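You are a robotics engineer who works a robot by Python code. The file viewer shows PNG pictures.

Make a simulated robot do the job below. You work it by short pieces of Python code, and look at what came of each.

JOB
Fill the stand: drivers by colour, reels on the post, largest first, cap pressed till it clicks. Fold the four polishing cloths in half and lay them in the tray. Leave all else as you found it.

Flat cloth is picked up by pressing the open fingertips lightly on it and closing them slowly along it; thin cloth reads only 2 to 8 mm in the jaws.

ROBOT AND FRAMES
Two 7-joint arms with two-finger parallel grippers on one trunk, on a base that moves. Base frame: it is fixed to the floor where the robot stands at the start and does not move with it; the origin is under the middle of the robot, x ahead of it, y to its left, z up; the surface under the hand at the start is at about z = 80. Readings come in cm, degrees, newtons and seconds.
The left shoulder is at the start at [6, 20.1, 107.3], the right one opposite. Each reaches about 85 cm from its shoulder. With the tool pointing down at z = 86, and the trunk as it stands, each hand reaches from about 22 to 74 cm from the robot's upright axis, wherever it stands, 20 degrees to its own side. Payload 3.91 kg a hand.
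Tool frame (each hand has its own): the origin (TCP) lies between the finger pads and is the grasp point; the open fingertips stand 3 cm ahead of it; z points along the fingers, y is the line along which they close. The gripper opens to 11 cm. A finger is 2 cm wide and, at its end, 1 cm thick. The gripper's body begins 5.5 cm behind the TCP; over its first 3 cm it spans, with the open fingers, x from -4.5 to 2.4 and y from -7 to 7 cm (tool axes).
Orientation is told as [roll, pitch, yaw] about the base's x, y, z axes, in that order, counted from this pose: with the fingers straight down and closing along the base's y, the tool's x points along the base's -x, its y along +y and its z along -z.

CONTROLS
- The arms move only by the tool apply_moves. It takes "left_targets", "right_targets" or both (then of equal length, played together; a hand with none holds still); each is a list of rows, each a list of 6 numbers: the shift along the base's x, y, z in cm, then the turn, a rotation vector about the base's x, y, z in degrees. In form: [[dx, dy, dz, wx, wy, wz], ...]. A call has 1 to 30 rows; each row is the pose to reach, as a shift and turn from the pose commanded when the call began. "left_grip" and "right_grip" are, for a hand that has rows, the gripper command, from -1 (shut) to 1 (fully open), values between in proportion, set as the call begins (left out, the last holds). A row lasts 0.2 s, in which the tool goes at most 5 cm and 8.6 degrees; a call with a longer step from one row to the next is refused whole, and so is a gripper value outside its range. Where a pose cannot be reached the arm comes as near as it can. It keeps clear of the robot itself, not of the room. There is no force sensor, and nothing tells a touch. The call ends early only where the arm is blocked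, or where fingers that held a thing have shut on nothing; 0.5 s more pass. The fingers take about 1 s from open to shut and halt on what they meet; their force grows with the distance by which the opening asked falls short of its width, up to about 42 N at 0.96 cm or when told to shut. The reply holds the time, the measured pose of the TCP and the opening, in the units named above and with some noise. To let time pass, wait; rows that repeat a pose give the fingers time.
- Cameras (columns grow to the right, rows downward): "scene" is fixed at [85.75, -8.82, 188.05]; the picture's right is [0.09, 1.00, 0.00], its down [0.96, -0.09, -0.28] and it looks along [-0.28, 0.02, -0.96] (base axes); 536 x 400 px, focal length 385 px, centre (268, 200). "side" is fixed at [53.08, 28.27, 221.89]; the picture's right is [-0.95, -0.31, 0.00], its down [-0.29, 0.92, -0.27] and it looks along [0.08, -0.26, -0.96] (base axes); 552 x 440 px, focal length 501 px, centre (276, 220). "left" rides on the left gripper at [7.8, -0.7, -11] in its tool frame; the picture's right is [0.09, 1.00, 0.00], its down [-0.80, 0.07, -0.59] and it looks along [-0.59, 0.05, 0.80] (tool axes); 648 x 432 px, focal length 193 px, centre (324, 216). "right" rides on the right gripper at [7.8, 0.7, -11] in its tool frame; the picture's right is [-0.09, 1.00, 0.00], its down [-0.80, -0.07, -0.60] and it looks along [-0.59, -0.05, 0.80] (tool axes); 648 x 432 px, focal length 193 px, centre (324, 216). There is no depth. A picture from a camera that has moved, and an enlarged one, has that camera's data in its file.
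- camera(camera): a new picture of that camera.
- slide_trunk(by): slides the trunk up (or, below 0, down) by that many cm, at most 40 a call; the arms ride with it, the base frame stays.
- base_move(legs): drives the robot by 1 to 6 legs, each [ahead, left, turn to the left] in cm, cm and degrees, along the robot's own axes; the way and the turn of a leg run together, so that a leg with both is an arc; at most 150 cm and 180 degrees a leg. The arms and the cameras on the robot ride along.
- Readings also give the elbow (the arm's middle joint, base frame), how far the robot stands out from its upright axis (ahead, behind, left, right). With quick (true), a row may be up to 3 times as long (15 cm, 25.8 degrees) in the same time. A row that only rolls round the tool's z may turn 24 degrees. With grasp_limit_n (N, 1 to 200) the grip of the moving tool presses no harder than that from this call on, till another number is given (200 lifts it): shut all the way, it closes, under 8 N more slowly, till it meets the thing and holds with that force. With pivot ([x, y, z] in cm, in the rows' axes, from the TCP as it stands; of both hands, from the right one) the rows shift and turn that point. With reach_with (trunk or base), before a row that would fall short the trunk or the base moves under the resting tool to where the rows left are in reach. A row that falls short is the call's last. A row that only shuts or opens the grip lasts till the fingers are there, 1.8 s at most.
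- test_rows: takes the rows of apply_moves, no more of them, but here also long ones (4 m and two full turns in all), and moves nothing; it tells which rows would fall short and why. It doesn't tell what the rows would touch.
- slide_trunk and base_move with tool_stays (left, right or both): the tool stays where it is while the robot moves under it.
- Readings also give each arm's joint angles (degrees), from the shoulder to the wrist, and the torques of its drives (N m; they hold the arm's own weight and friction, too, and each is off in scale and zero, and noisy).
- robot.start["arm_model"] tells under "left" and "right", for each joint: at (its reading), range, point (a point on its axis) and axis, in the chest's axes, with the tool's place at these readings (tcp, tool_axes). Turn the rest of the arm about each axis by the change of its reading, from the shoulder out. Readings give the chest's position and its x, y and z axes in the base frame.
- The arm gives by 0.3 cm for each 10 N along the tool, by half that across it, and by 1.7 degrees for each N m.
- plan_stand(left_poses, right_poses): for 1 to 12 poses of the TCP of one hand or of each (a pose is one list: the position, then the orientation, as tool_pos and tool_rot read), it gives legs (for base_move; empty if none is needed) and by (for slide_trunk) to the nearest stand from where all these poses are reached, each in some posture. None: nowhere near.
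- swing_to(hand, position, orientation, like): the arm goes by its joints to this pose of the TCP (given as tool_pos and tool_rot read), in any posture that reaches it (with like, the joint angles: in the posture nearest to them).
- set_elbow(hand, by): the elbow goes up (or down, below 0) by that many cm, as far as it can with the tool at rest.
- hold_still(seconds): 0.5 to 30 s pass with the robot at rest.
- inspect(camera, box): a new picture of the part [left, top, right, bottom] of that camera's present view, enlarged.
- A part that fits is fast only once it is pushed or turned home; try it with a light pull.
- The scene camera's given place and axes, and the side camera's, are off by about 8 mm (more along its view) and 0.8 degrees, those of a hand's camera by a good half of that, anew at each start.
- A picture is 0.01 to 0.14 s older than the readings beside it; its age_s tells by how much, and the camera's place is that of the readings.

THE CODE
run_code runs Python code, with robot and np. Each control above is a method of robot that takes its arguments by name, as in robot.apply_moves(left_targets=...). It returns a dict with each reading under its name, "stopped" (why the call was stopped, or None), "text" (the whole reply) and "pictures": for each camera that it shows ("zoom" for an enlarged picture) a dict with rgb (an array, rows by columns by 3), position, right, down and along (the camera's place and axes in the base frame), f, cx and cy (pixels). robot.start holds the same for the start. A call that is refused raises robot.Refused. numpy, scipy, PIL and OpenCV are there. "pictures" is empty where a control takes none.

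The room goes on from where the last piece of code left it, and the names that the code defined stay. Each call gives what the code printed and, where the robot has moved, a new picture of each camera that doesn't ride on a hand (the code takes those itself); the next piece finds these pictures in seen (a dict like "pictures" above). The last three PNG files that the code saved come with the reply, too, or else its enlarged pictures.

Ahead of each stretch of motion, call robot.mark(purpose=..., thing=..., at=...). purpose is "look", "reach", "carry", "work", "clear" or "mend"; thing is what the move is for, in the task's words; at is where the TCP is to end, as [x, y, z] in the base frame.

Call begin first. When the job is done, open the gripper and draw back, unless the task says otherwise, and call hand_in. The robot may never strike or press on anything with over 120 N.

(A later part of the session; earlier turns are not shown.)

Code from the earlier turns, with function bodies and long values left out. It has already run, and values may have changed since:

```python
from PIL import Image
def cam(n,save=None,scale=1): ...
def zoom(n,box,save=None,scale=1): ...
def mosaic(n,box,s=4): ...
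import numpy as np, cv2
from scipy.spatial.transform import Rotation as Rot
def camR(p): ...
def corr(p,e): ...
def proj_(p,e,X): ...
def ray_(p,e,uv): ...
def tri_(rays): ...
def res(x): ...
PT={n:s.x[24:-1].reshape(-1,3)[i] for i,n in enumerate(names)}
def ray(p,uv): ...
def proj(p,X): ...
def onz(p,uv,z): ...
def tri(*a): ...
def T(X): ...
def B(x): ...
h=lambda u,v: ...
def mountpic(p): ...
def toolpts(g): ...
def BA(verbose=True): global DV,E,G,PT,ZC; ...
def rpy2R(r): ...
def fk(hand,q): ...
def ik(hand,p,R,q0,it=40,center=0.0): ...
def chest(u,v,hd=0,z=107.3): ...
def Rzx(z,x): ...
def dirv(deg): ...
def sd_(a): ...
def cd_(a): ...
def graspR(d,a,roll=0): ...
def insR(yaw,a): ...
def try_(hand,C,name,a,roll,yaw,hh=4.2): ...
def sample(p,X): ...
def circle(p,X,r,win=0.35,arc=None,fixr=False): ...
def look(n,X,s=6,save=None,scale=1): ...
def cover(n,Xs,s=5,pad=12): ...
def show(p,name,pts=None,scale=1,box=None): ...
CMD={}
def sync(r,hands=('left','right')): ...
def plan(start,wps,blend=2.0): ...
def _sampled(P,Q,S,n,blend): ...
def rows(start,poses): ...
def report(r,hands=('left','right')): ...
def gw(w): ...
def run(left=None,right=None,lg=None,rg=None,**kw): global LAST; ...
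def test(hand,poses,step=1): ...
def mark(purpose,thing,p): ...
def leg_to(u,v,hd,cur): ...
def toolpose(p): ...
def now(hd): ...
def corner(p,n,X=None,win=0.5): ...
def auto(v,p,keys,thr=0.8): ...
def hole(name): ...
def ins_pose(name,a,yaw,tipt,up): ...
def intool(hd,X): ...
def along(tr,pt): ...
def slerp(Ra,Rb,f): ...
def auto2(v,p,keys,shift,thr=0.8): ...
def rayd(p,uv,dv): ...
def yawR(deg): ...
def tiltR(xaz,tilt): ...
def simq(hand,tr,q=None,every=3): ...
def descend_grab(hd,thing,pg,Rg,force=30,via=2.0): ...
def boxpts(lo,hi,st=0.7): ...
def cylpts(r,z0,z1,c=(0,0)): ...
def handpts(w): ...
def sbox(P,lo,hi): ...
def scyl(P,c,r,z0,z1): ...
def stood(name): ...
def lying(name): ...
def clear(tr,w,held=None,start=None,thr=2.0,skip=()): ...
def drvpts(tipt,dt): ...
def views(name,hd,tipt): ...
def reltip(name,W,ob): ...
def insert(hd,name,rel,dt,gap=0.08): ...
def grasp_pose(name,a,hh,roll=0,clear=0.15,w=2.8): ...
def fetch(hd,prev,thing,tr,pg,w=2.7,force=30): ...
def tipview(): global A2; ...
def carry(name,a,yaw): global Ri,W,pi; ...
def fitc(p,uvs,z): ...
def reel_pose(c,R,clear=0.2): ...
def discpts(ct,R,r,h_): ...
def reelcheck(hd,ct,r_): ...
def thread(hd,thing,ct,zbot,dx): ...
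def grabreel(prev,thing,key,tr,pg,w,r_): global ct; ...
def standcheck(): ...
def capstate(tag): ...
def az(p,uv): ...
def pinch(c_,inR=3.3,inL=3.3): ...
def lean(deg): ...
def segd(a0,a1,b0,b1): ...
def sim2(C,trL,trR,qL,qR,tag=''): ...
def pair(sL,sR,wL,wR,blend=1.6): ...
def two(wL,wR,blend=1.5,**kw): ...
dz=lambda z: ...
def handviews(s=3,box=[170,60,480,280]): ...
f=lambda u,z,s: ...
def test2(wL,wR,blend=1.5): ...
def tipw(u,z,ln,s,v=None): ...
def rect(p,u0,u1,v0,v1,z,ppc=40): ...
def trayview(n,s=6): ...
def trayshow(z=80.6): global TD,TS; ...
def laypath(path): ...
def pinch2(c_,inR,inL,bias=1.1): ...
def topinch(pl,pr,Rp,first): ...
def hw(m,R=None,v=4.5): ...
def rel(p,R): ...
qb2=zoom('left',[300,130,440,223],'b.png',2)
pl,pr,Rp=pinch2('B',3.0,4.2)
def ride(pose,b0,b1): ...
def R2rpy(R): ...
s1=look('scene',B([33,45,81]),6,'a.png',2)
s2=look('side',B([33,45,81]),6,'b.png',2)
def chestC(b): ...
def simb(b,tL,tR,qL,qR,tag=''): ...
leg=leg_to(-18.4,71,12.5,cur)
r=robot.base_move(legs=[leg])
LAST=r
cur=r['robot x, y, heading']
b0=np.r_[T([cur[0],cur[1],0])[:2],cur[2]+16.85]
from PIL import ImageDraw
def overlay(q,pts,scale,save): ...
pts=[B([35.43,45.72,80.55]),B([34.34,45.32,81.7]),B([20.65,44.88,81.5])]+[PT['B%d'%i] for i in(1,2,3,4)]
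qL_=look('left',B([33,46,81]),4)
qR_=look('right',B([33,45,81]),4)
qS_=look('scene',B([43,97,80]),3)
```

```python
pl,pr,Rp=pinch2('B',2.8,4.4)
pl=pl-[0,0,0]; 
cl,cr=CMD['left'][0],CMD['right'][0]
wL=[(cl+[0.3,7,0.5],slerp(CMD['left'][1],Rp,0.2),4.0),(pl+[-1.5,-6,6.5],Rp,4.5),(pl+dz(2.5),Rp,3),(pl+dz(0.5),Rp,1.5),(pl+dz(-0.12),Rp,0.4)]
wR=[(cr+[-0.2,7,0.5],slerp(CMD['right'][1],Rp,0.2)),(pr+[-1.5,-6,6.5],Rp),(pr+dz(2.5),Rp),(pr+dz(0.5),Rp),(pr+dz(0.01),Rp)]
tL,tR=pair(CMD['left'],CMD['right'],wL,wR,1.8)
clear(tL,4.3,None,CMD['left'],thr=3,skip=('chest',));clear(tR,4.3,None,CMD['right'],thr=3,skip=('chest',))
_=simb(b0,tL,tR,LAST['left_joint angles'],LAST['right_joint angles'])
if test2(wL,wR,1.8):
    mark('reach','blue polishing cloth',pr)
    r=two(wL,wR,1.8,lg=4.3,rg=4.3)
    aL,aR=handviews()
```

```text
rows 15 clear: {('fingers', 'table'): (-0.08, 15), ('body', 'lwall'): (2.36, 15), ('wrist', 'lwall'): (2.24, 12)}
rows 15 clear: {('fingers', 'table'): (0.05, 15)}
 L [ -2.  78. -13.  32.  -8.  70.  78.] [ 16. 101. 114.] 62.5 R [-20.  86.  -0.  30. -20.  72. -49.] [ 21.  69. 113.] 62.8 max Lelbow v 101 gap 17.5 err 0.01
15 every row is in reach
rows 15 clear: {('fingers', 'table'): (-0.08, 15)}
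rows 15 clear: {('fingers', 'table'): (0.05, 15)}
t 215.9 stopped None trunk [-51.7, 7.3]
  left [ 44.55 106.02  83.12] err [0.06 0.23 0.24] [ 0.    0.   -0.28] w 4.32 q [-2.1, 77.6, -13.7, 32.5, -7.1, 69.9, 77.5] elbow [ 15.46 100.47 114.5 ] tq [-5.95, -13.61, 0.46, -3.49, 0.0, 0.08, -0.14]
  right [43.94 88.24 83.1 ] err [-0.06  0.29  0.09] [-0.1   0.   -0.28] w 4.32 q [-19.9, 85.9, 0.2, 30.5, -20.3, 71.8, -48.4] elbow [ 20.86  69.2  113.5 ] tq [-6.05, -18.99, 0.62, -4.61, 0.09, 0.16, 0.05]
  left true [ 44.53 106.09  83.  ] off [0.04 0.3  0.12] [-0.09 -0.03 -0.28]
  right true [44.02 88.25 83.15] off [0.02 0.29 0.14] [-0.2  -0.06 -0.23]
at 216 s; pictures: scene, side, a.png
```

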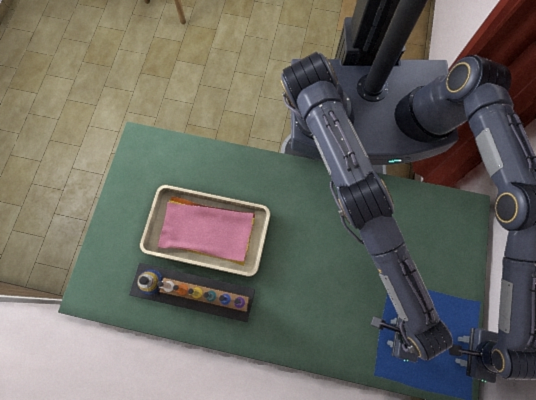

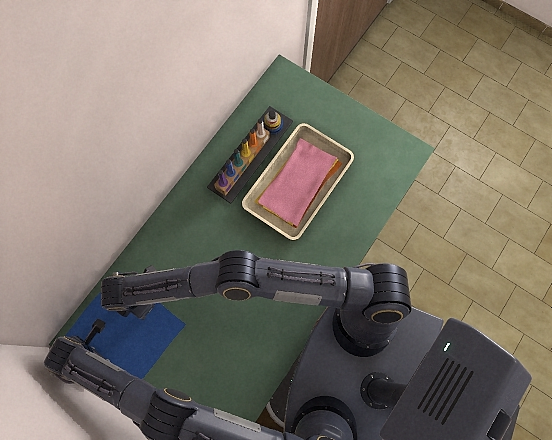

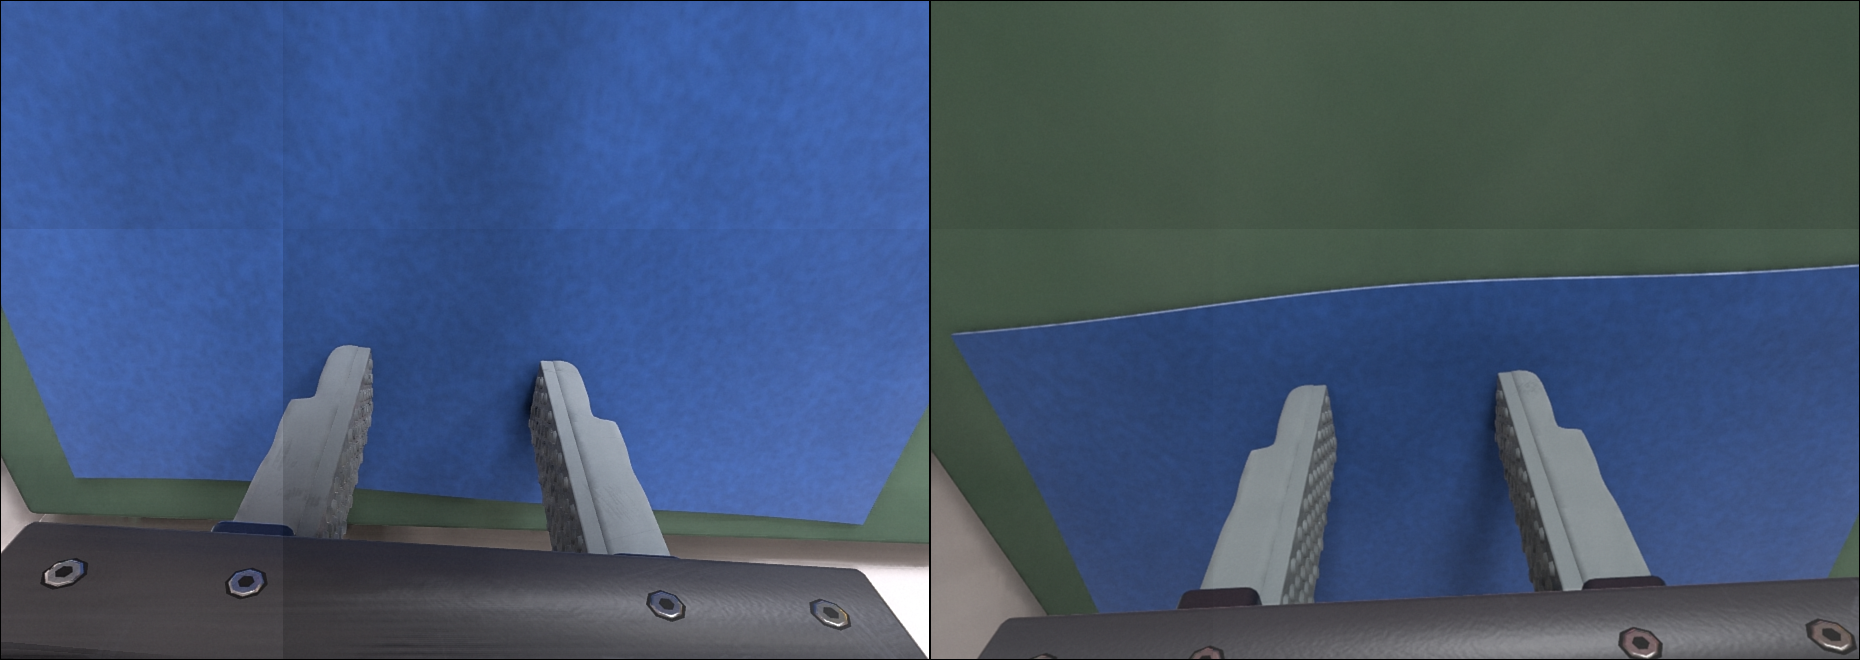

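```python
mark('work','blue polishing cloth',CMD['right'][0])
tl=(CMD['left'][0]-dz(0.08),CMD['left'][1]); tr_=(CMD['right'][0]-dz(0.10),CMD['right'][1])
r=run(left=[tl]*12,right=[tr_]*12,lg=0,rg=0,grasp_limit_n=16)
for hd in('left','right'):
    p,R=now(hd); print(hd,p,p-CMD[hd][0])
_=handviews()
```

```text
t 218.3 stopped None trunk [-51.7, 7.3]
  left [ 44.62 106.03  83.11] err [0.13 0.24 0.31] [-0.21 -0.19 -0.08] w 0.2 q [-2.0, 77.6, -13.7, 32.4, -6.9, 69.7, 77.6] elbow [ 15.43 100.57 114.5 ] tq [-5.83, -12.77, 0.06, -2.77, 0.0, 0.25, 0.0]
  right [43.95 88.24 83.09] err [-0.05  0.28  0.18] [-0.3   0.11  0.12] w 0.2 q [-19.9, 86.2, 0.2, 29.7, -20.3, 72.4, -48.8] elbow [ 20.83  69.29 113.3 ] tq [-5.42, -16.98, 0.42, -4.3, -0.06, 0.14, -0.01]
left [ 44.59 106.08  82.99] [0.1  0.3  0.19]
right [44.03 88.23 83.14] [0.03 0.28 0.23]
at 218 s; pictures: scene, side, a.png
```

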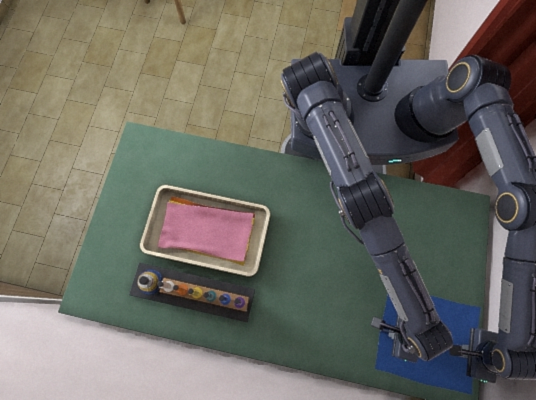

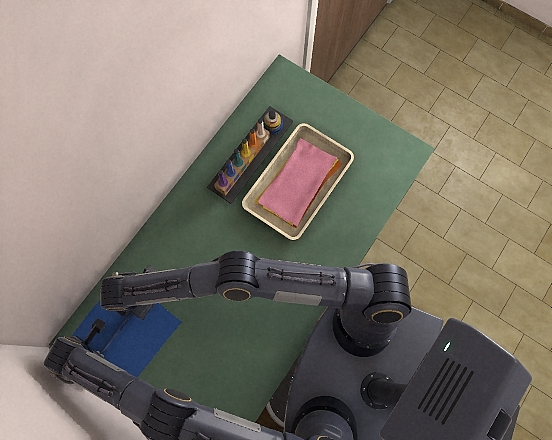

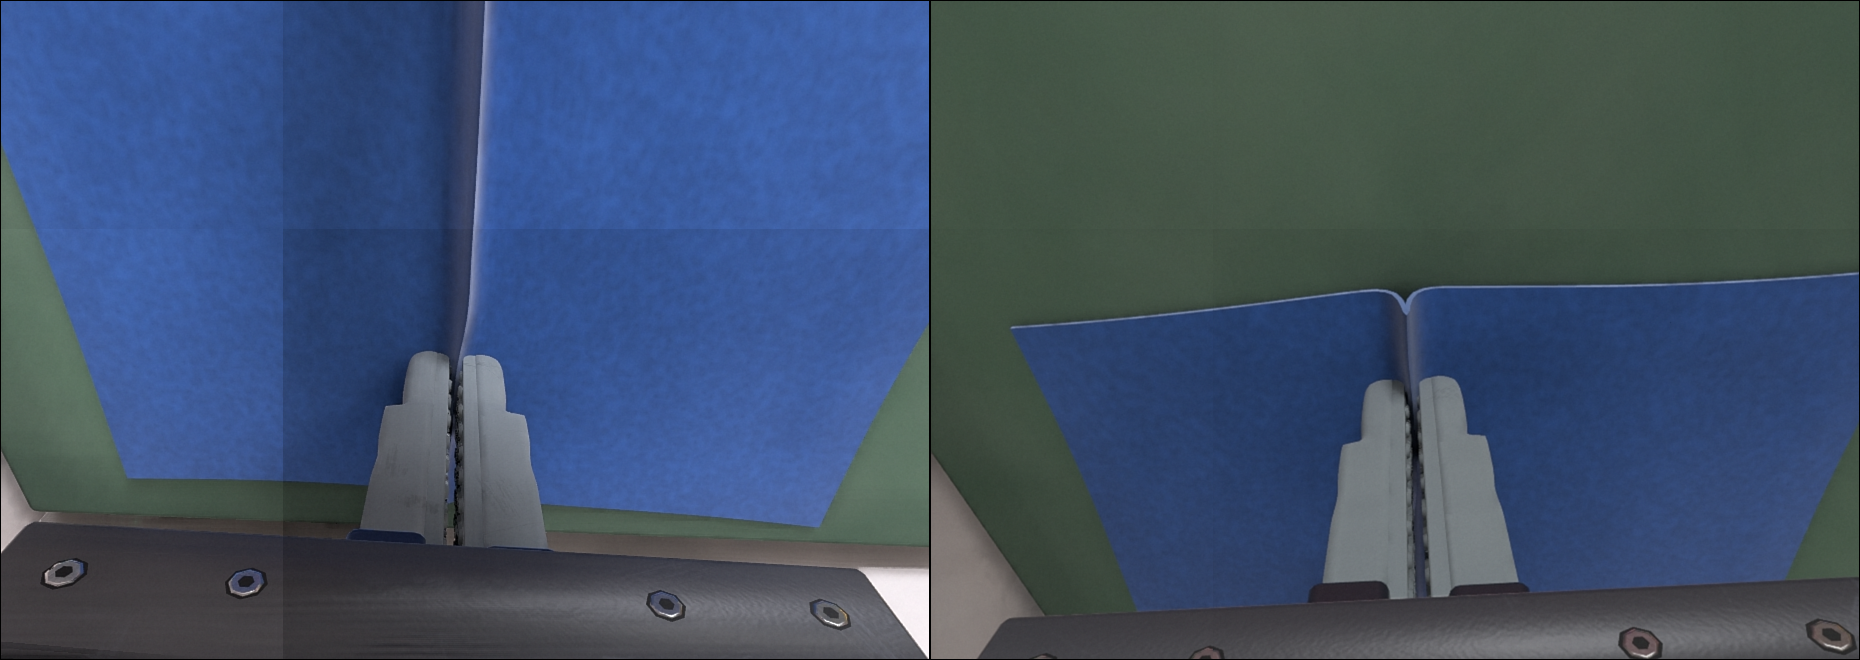

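```python
OFFB={'left':np.array([0.17,0.27,0.13]),'right':np.array([0.13,0.27,0.16])}
for hd in('left','right'): CMD[hd]=(CMD[hd][0]+OFFB[hd],CMD[hd][1])
pl,RL=CMD['left']; pr,RR=CMD['right']
sep=np.linalg.norm((pl-pr)[:2]); print(sep,pl,pr)
bF=np.array([-19.4,55.6,0.0])
eL,eR=hw([35.2,57,100.2])
aL_=ride(eL[:2],bF,b0); aR_=ride(eR[:2],bF,b0); print(aL_[0],aR_[0])
wL=[(pl+dz(2),RL,1.2),(pl+[-0.4,-0.2,11],RL,2.5),(pl+[-2.5,-2.5,16.6],RL,3),aL_+(3.2,)]
wR=[(pr+dz(2),RR,1.2),(pr+[-0.4,-0.2,11],RR,2.5),(pr+[-2.5,-2.5,16.6],RR,3),aR_+(3.2,)]
tL,tR=pair(CMD['left'],CMD['right'],wL,wR,2.2)
print([round(float(np.linalg.norm(a[0]-b[0])),2) for a,b in zip(tL,tR)])
_=simb(b0,tL,tR,LAST['left_joint angles'],LAST['right_joint angles'])
if test2(wL,wR,2.2):
    mark('carry','blue polishing cloth',wR[-1][0])
    r=two(wL,wR,2.2)
    aL,aR=handviews(3,[200,40,440,260])
```

```text
17.83904145958285 [ 44.66 106.06  82.93] [44.13 88.23 83.07]
[ 33.04  92.99 100.07] [ 36.82  75.55 100.2 ]
[17.84, 17.84, 17.84, 17.84, 17.84, 17.84, 17.84, 17.83, 17.78, 17.72, 17.71, 17.75, 17.81, 17.84]
 L [-27.  45. -18.  76.  -7.  66. 106.] [  5.  95. 133.] 51.3 R [-17.  45.   3.  74. -22.  69. -61.] [ 15.  57. 132.] 51.8 max Lelbow v 101 gap 17.5 err 0.01
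14 every row is in reach
rows 14 clear: {('fingers', 'table'): (0.07, 0.3)}
rows 14 clear: {('fingers', 'table'): (0.21, 0.3)}
t 222.2 stopped None trunk [-51.7, 7.3]
  left [ 32.92  92.7  100.12] err [-0.11 -0.28  0.05] [-0.14  0.17 -0.1 ] w 0.23 q [-26.4, 44.1, -17.2, 76.5, -8.2, 65.7, 107.1] elbow [  4.4   95.24 133.6 ] tq [-5.25, -9.66, 1.45, -4.29, 0.05, 0.05, 0.0]
  right [ 36.6   75.41 100.07] err [-0.22 -0.15 -0.13] [-0.08 -0.12 -0.1 ] w 0.23 q [-17.4, 44.9, 2.7, 75.2, -22.6, 68.3, -60.7] elbow [ 14.46  56.18 132.2 ] tq [-4.59, -15.02, 1.98, -5.7, 0.03, 0.02, -0.04]
  left true [32.89 92.77 99.99] off [-0.15 -0.22 -0.08] [-0.22  0.16 -0.1 ]
  right true [ 36.69  75.42 100.11] off [-0.13 -0.13 -0.09] [-0.13 -0.12 -0.05]
at 223 s; pictures: scene, side, a.png
```

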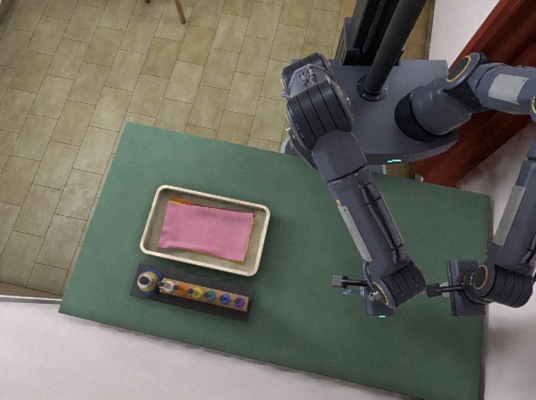

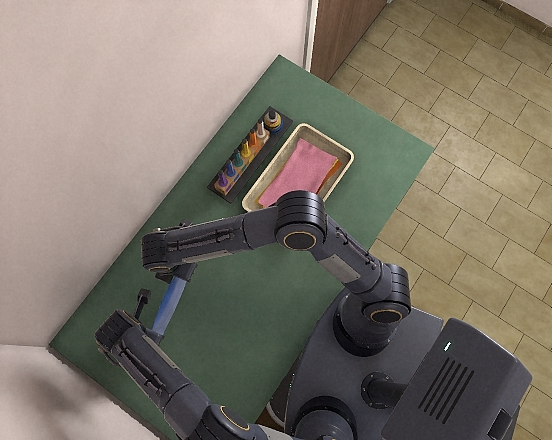

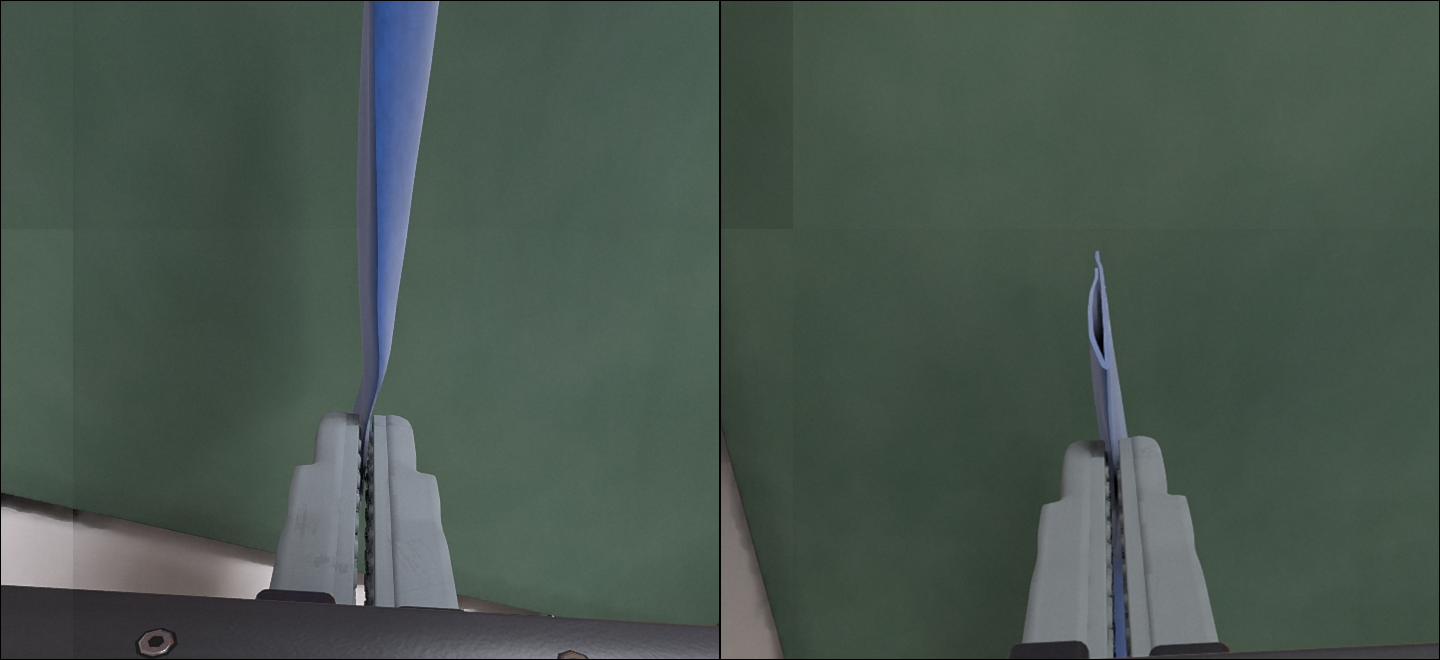

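```python
pre={hd:now(hd) for hd in('left','right')}
leg=leg_to(-19.4,55.6,0,cur); print(leg)
mark('carry','blue polishing cloth',eR[0])
r=robot.base_move(legs=[leg]); LAST=r
cur=r['robot x, y, heading']; b0=np.r_[T([cur[0],cur[1],0])[:2],cur[2]+16.85]; print(b0,r['stopped'])
for hd in('left','right'):
    p,R=now(hd); dR=R@pre[hd][1].T
    CMD[hd]=(p+dR@(CMD[hd][0]-pre[hd][0]),dR@CMD[hd][1]); print(CMD[hd])
report(r)
VC=32.55
ws=[hw([35.2,VC+9,100.2],v=4.2),hw([35.2,VC,99.8],v=2.8)]
wL=[w[0] for w in ws]; wR=[w[1] for w in ws]
if r['stopped'] is None and min(r['left_gripper_width'],r['right_gripper_width'])>0.12 and test2(wL,wR,2.0):
    mark('carry','blue polishing cloth',wR[-1][0])
    r=two(wL,wR,2.0)
    q1=zoom('right',[280,100,388,172],'a.png',2); q1['name']='right'
    q2=look('scene',B([35,44,88]),6,'b.png',2)
    q3=look('side',B([35,44,88]),6,'c.png',2)
```

```text
[-2.9445919915251544, -15.520739681815803, -12.250000000000002]
[-19.24  55.22  -0.05] None
(array([ 35.29,  65.65, 100.07]), array([[ 0., -1.,  0.],
       [-1., -0.,  0.],
       [-0., -0., -1.]]))
(array([ 35.28,  47.85, 100.19]), array([[ 0., -1.,  0.],
       [-1., -0.,  0.],
       [-0., -0., -1.]]))
t 224.7 stopped None trunk [-51.7, 7.3]
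  left [ 35.12  65.34 100.13] err [-0.18 -0.3   0.06] [-0.1   0.21 -0.17] w 0.23 q [-26.4, 44.1, -17.2, 76.6, -8.2, 65.7, 107.2] elbow [  7.73  73.89 133.6 ] tq [-4.81, -9.6, 1.15, -4.08, 0.03, 0.03, -0.08]
  right [ 35.03  47.65 100.07] err [-0.25 -0.2  -0.12] [-0.11 -0.09 -0.07] w 0.23 q [-17.4, 44.9, 2.7, 75.2, -22.6, 68.3, -60.8] elbow [  9.4   33.54 132.2 ] tq [-4.97, -14.62, 2.02, -5.49, 0.07, -0.09, -0.01]
9 every row is in reach
rows 9 clear: {}
rows 9 clear: {}
t 227.7 stopped None trunk [-51.7, 7.3]
  left [35.02 41.17 99.71] err [-0.18 -0.3   0.04] [-0.1   0.2   0.05] w 0.23 q [-42.0, 69.1, -13.9, 43.4, -3.1, 79.9, 126.6] elbow [ 10.15  59.69 125.8 ] tq [-5.54, -13.2, 0.69, -4.97, 0.15, 0.06, -0.01]
  right [34.95 23.45 99.64] err [-0.25 -0.18 -0.16] [ 0.   -0.1   0.05] w 0.23 q [7.8, 35.0, 0.5, 76.5, -22.0, 67.1, -89.1] elbow [  5.85  23.17 132.4 ] tq [-4.9, -14.3, 1.71, -5.75, -0.07, -0.02, 0.04]
  left true [34.99 41.18 99.58] off [-0.21 -0.29 -0.09] [-0.13  0.17  0.04]
  right true [35.03 23.41 99.67] off [-0.17 -0.22 -0.13] [-0.07 -0.09  0.07]
at 228 s; pictures: scene, side, a.png, b.png, c.png
```

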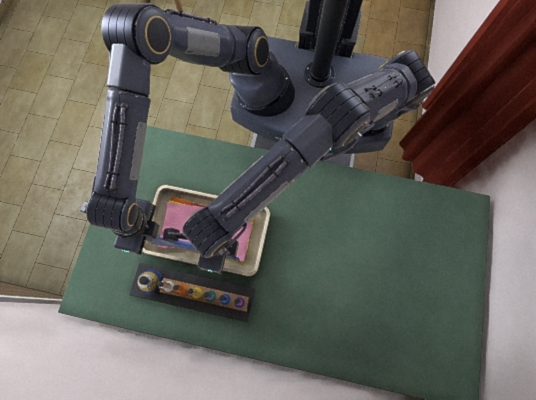

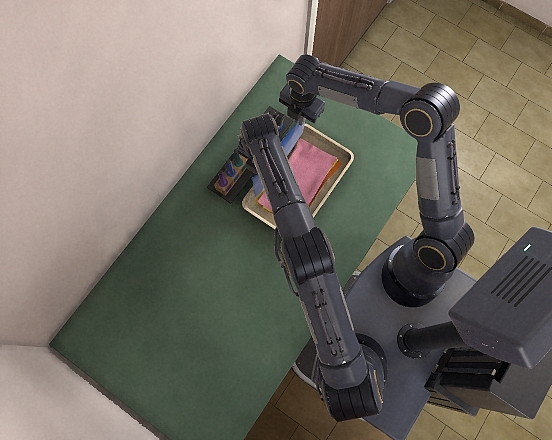

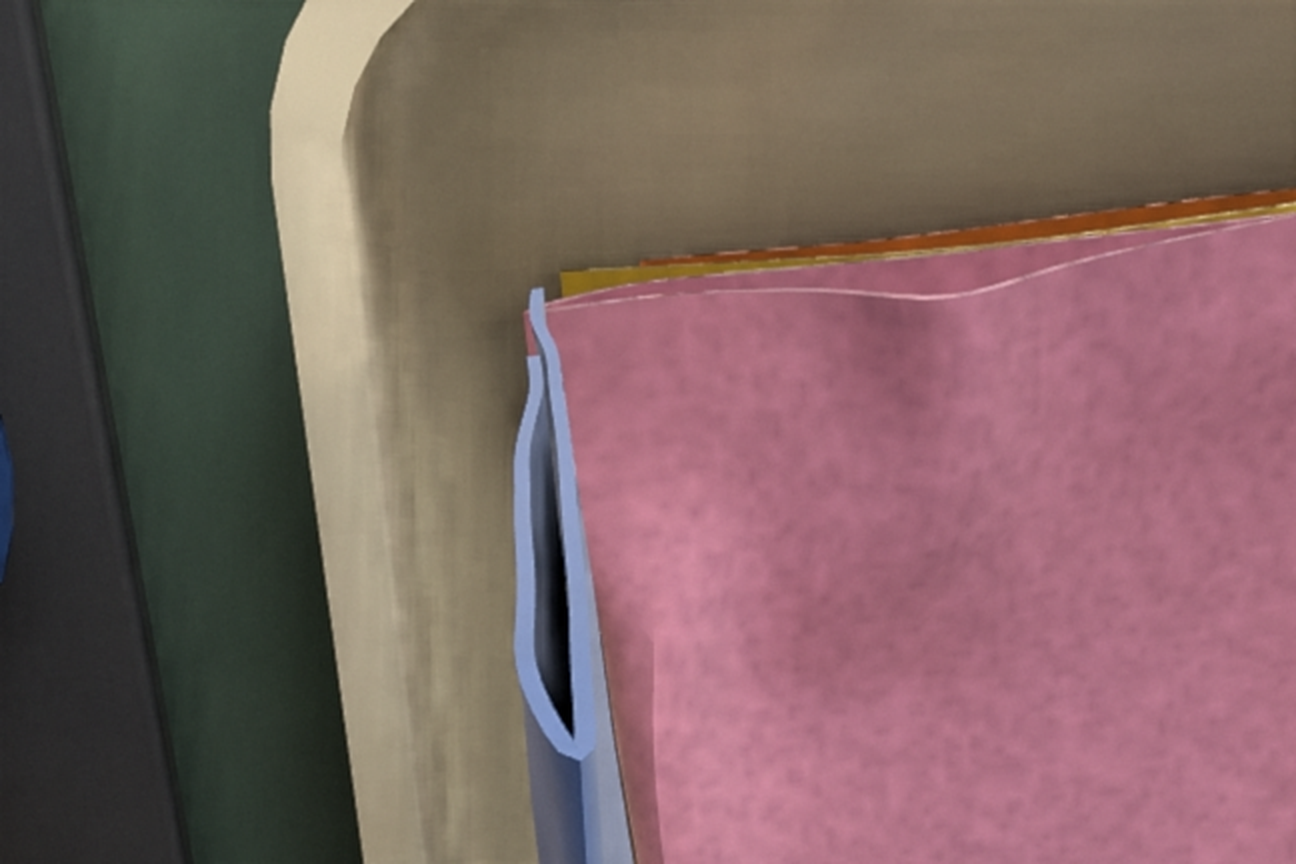

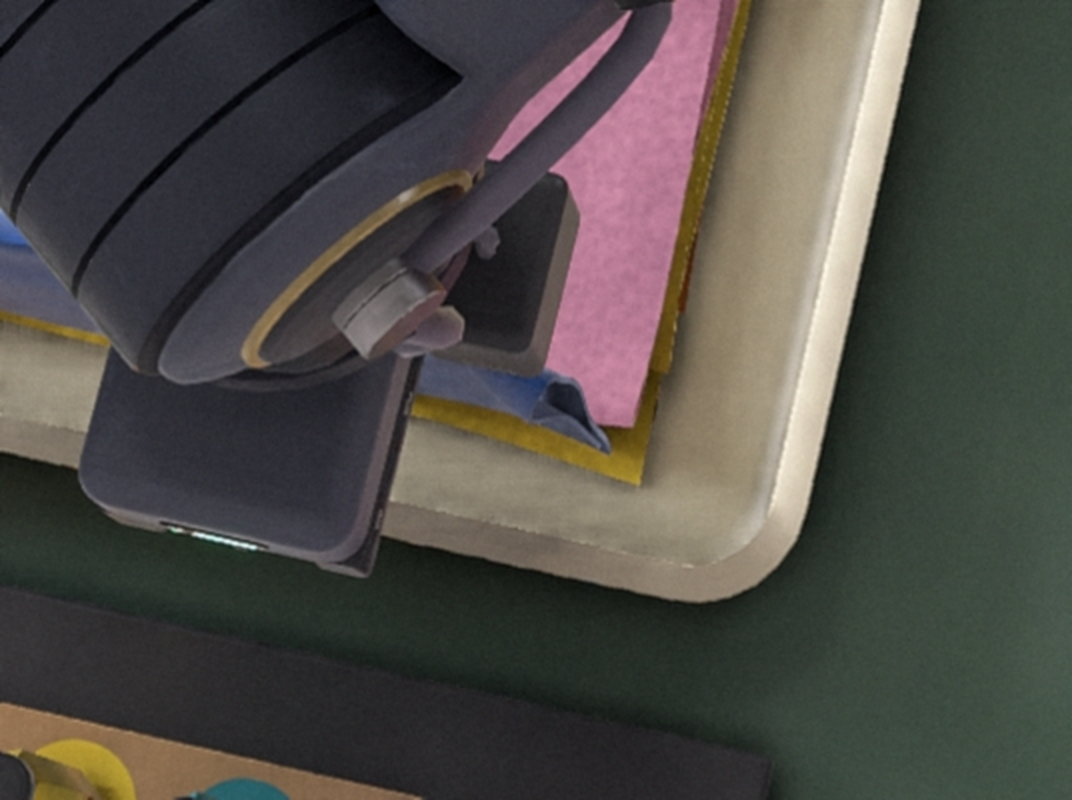

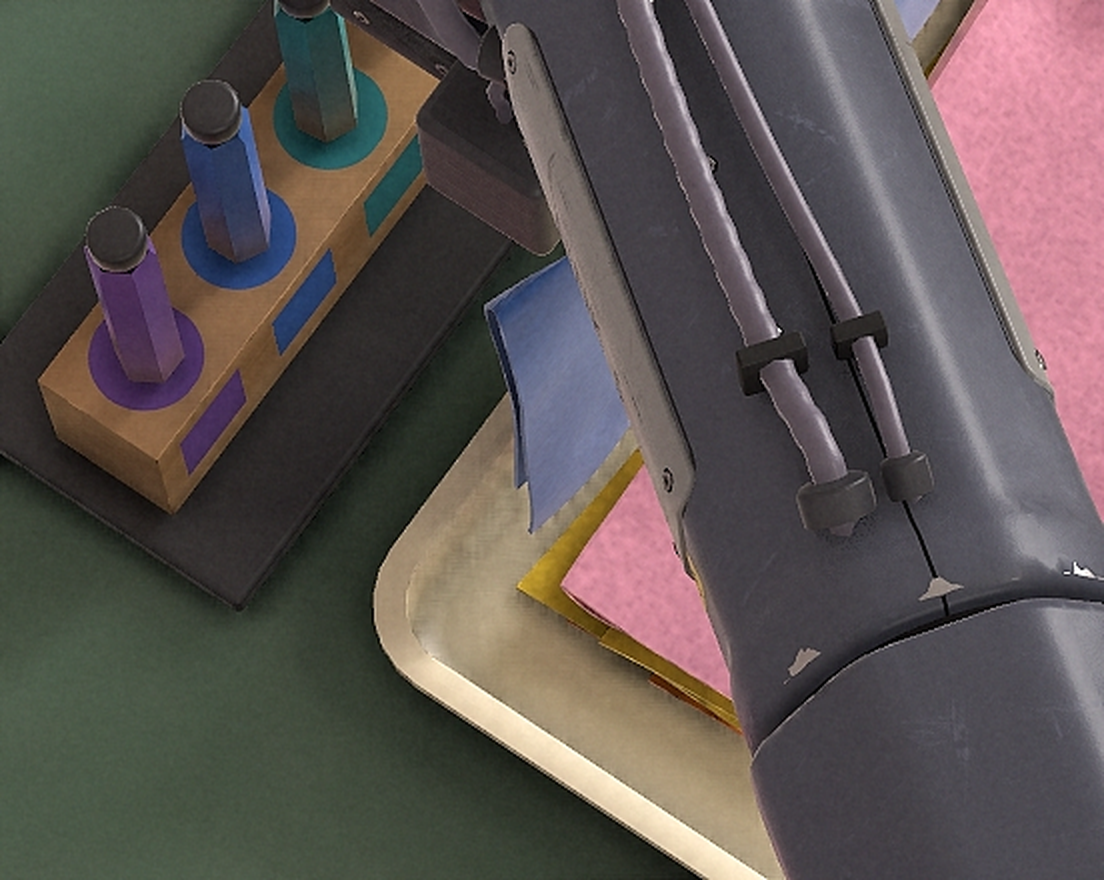

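```python
for a,b in [((610,452),(533,533)),((596,449),(516,488)),((550,372),(486,305))]:
    print(T(tri((q2,np.array(a)/2),(q3,np.array(b)/2))))
for z in (83,84,85,86,87):
    print(z,T(onz(q1,np.array((537,290))/2,z)),T(onz(q1,np.array((534,357))/2,z)))
```

```text
[35.19 45.18 83.82]
[35.51 45.17 86.67]
[35.61 45.18 98.94]
83 [35.44 20.46 83.  ] [35.53 21.13 83.  ]
84 [35.42 20.27 84.  ] [35.5  20.92 84.  ]
85 [35.39 20.09 85.  ] [35.47 20.71 85.  ]
86 [35.37 19.91 86.  ] [35.45 20.5  86.  ]
87 [35.35 19.72 87.  ] [35.42 20.29 87.  ]
at 228 s; pictures: none, as the robot has not moved
```

```python
VC=32.85
path=[(35.2,95.0,0,2.0),(35.0,93.9,0,1.2),(32.7,92.1,2,1.6),(29.4,89.2,8,1.8),(26.0,85.9,16,1.8),(23.2,82.8,25,1.5)]
wL,wR=laypath(path)
if test2(wL,wR,1.5):
    mark('carry','blue polishing cloth',wR[-1][0])
    r=two(wL,wR,1.5)
    aL,aR=handviews(2,[120,20,520,330]); trayshow(81.5)
```

```text
14 every row is in reach
rows 14 clear: {('fingers', 'tray'): (0.8, 14)}
rows 14 clear: {('fingers', 'tray'): (0.8, 14)}
t 231.6 stopped None trunk [-51.7, 7.3]
  left [21.76 41.45 85.47] err [-0.17 -0.32  0.08] [-0.1   0.4  -0.05] w 0.23 q [-71.8, 69.2, -30.2, 97.4, -9.0, 20.0, 153.5] elbow [ -3.49  51.27 128.8 ] tq [-2.79, -11.04, -3.13, -2.39, -0.01, -0.28, 0.03]
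  right [21.7  23.67 85.41] err [-0.23 -0.26 -0.11] [ 0.1   0.2  -0.05] w 0.23 q [0.4, 32.0, -27.7, 127.6, -39.0, -9.5, -74.8] elbow [  4.52  25.17 134.2 ] tq [-3.08, -10.04, 0.3, -2.41, -0.01, -0.39, 0.02]
  left true [21.7  41.49 85.36] off [-0.23 -0.28 -0.03] [-0.2   0.39  0.01]
  right true [21.77 23.67 85.47] off [-0.16 -0.26 -0.05] [ 0.05  0.18 -0.04]
at 232 s; pictures: scene, side, a.png, b.png
```

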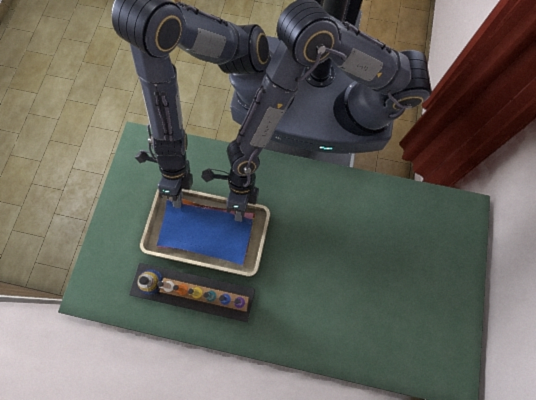

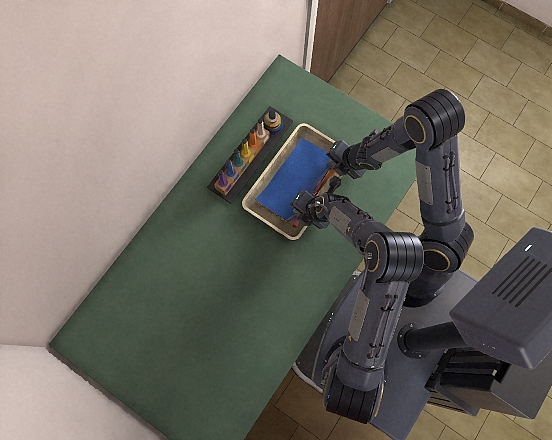

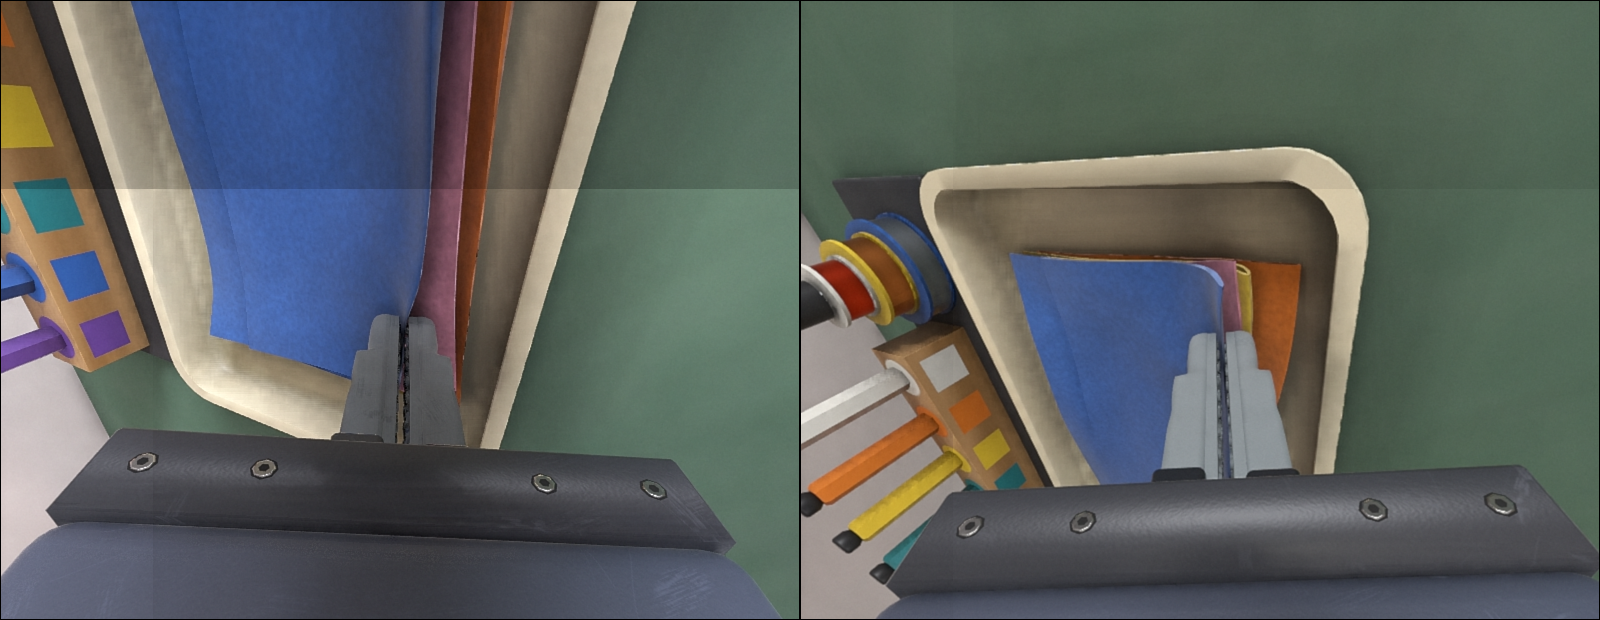

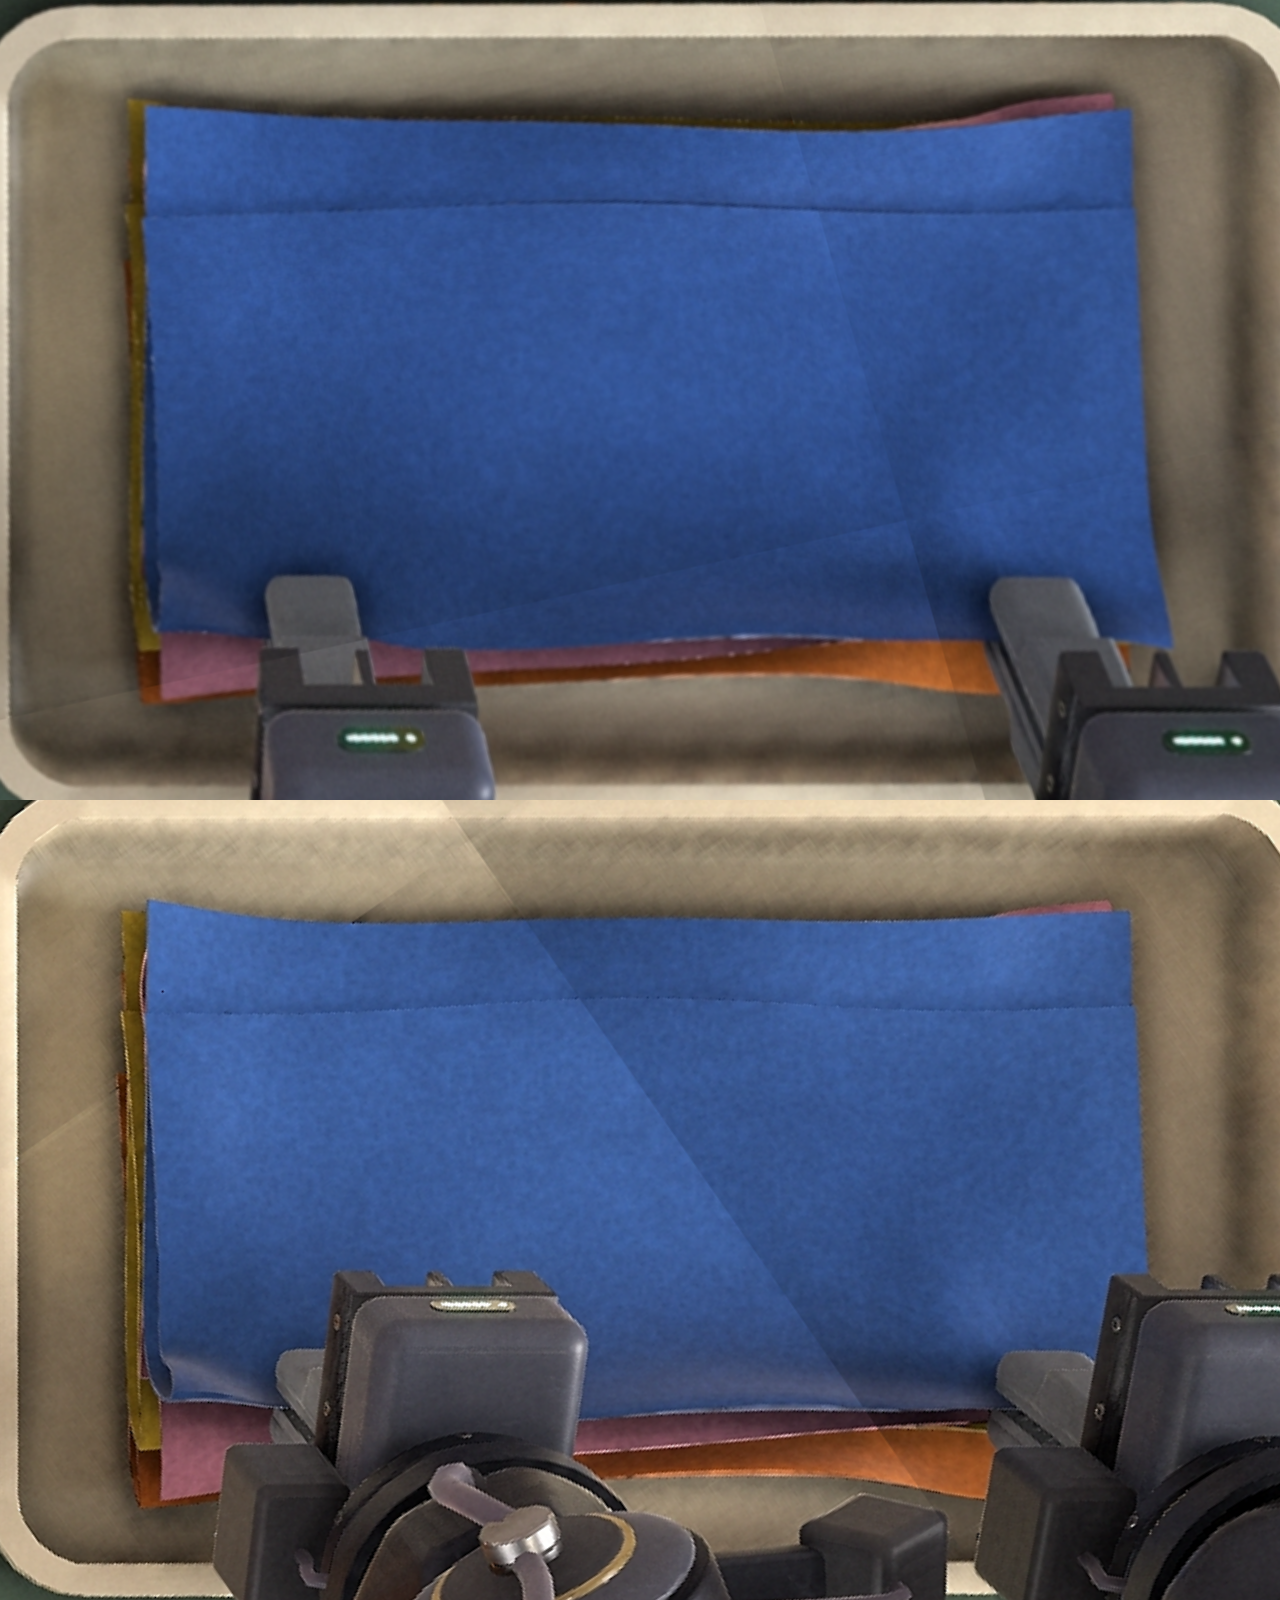

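```python
pl,RL=CMD['left']; pr,RR=CMD['right']
ax=-RR[:,2]
mark('clear','blue polishing cloth',pr+5*ax)
r=run(left=rel(pl,RL),right=rel(pr,RR),lg=2.4,rg=2.4)
aL,aR=handviews(2,[120,20,520,330]); trayshow(81.5)
```

```text
t 234.2 stopped None trunk [-51.7, 7.3]
  left [19.63 41.46 90.58] err [-0.19 -0.31  0.06] [ 0.   -0.   -0.05] w 2.41 q [-76.9, 61.9, -32.0, 100.5, -8.5, 25.4, 153.0] elbow [ -6.59  53.57 132.2 ] tq [-2.4, -9.65, -2.68, -2.98, -0.04, -0.13, 0.0]
  right [19.59 23.76 90.55] err [-0.22 -0.17 -0.1 ] [-0.1   0.   -0.05] w 2.41 q [1.2, 18.3, -23.5, 131.6, -41.6, 0.8, -74.7] elbow [ -2.73  23.92 137.3 ] tq [-2.02, -7.47, 0.83, -3.31, 0.1, -0.5, 0.01]
at 234 s; pictures: scene, side, a.png, b.png
```

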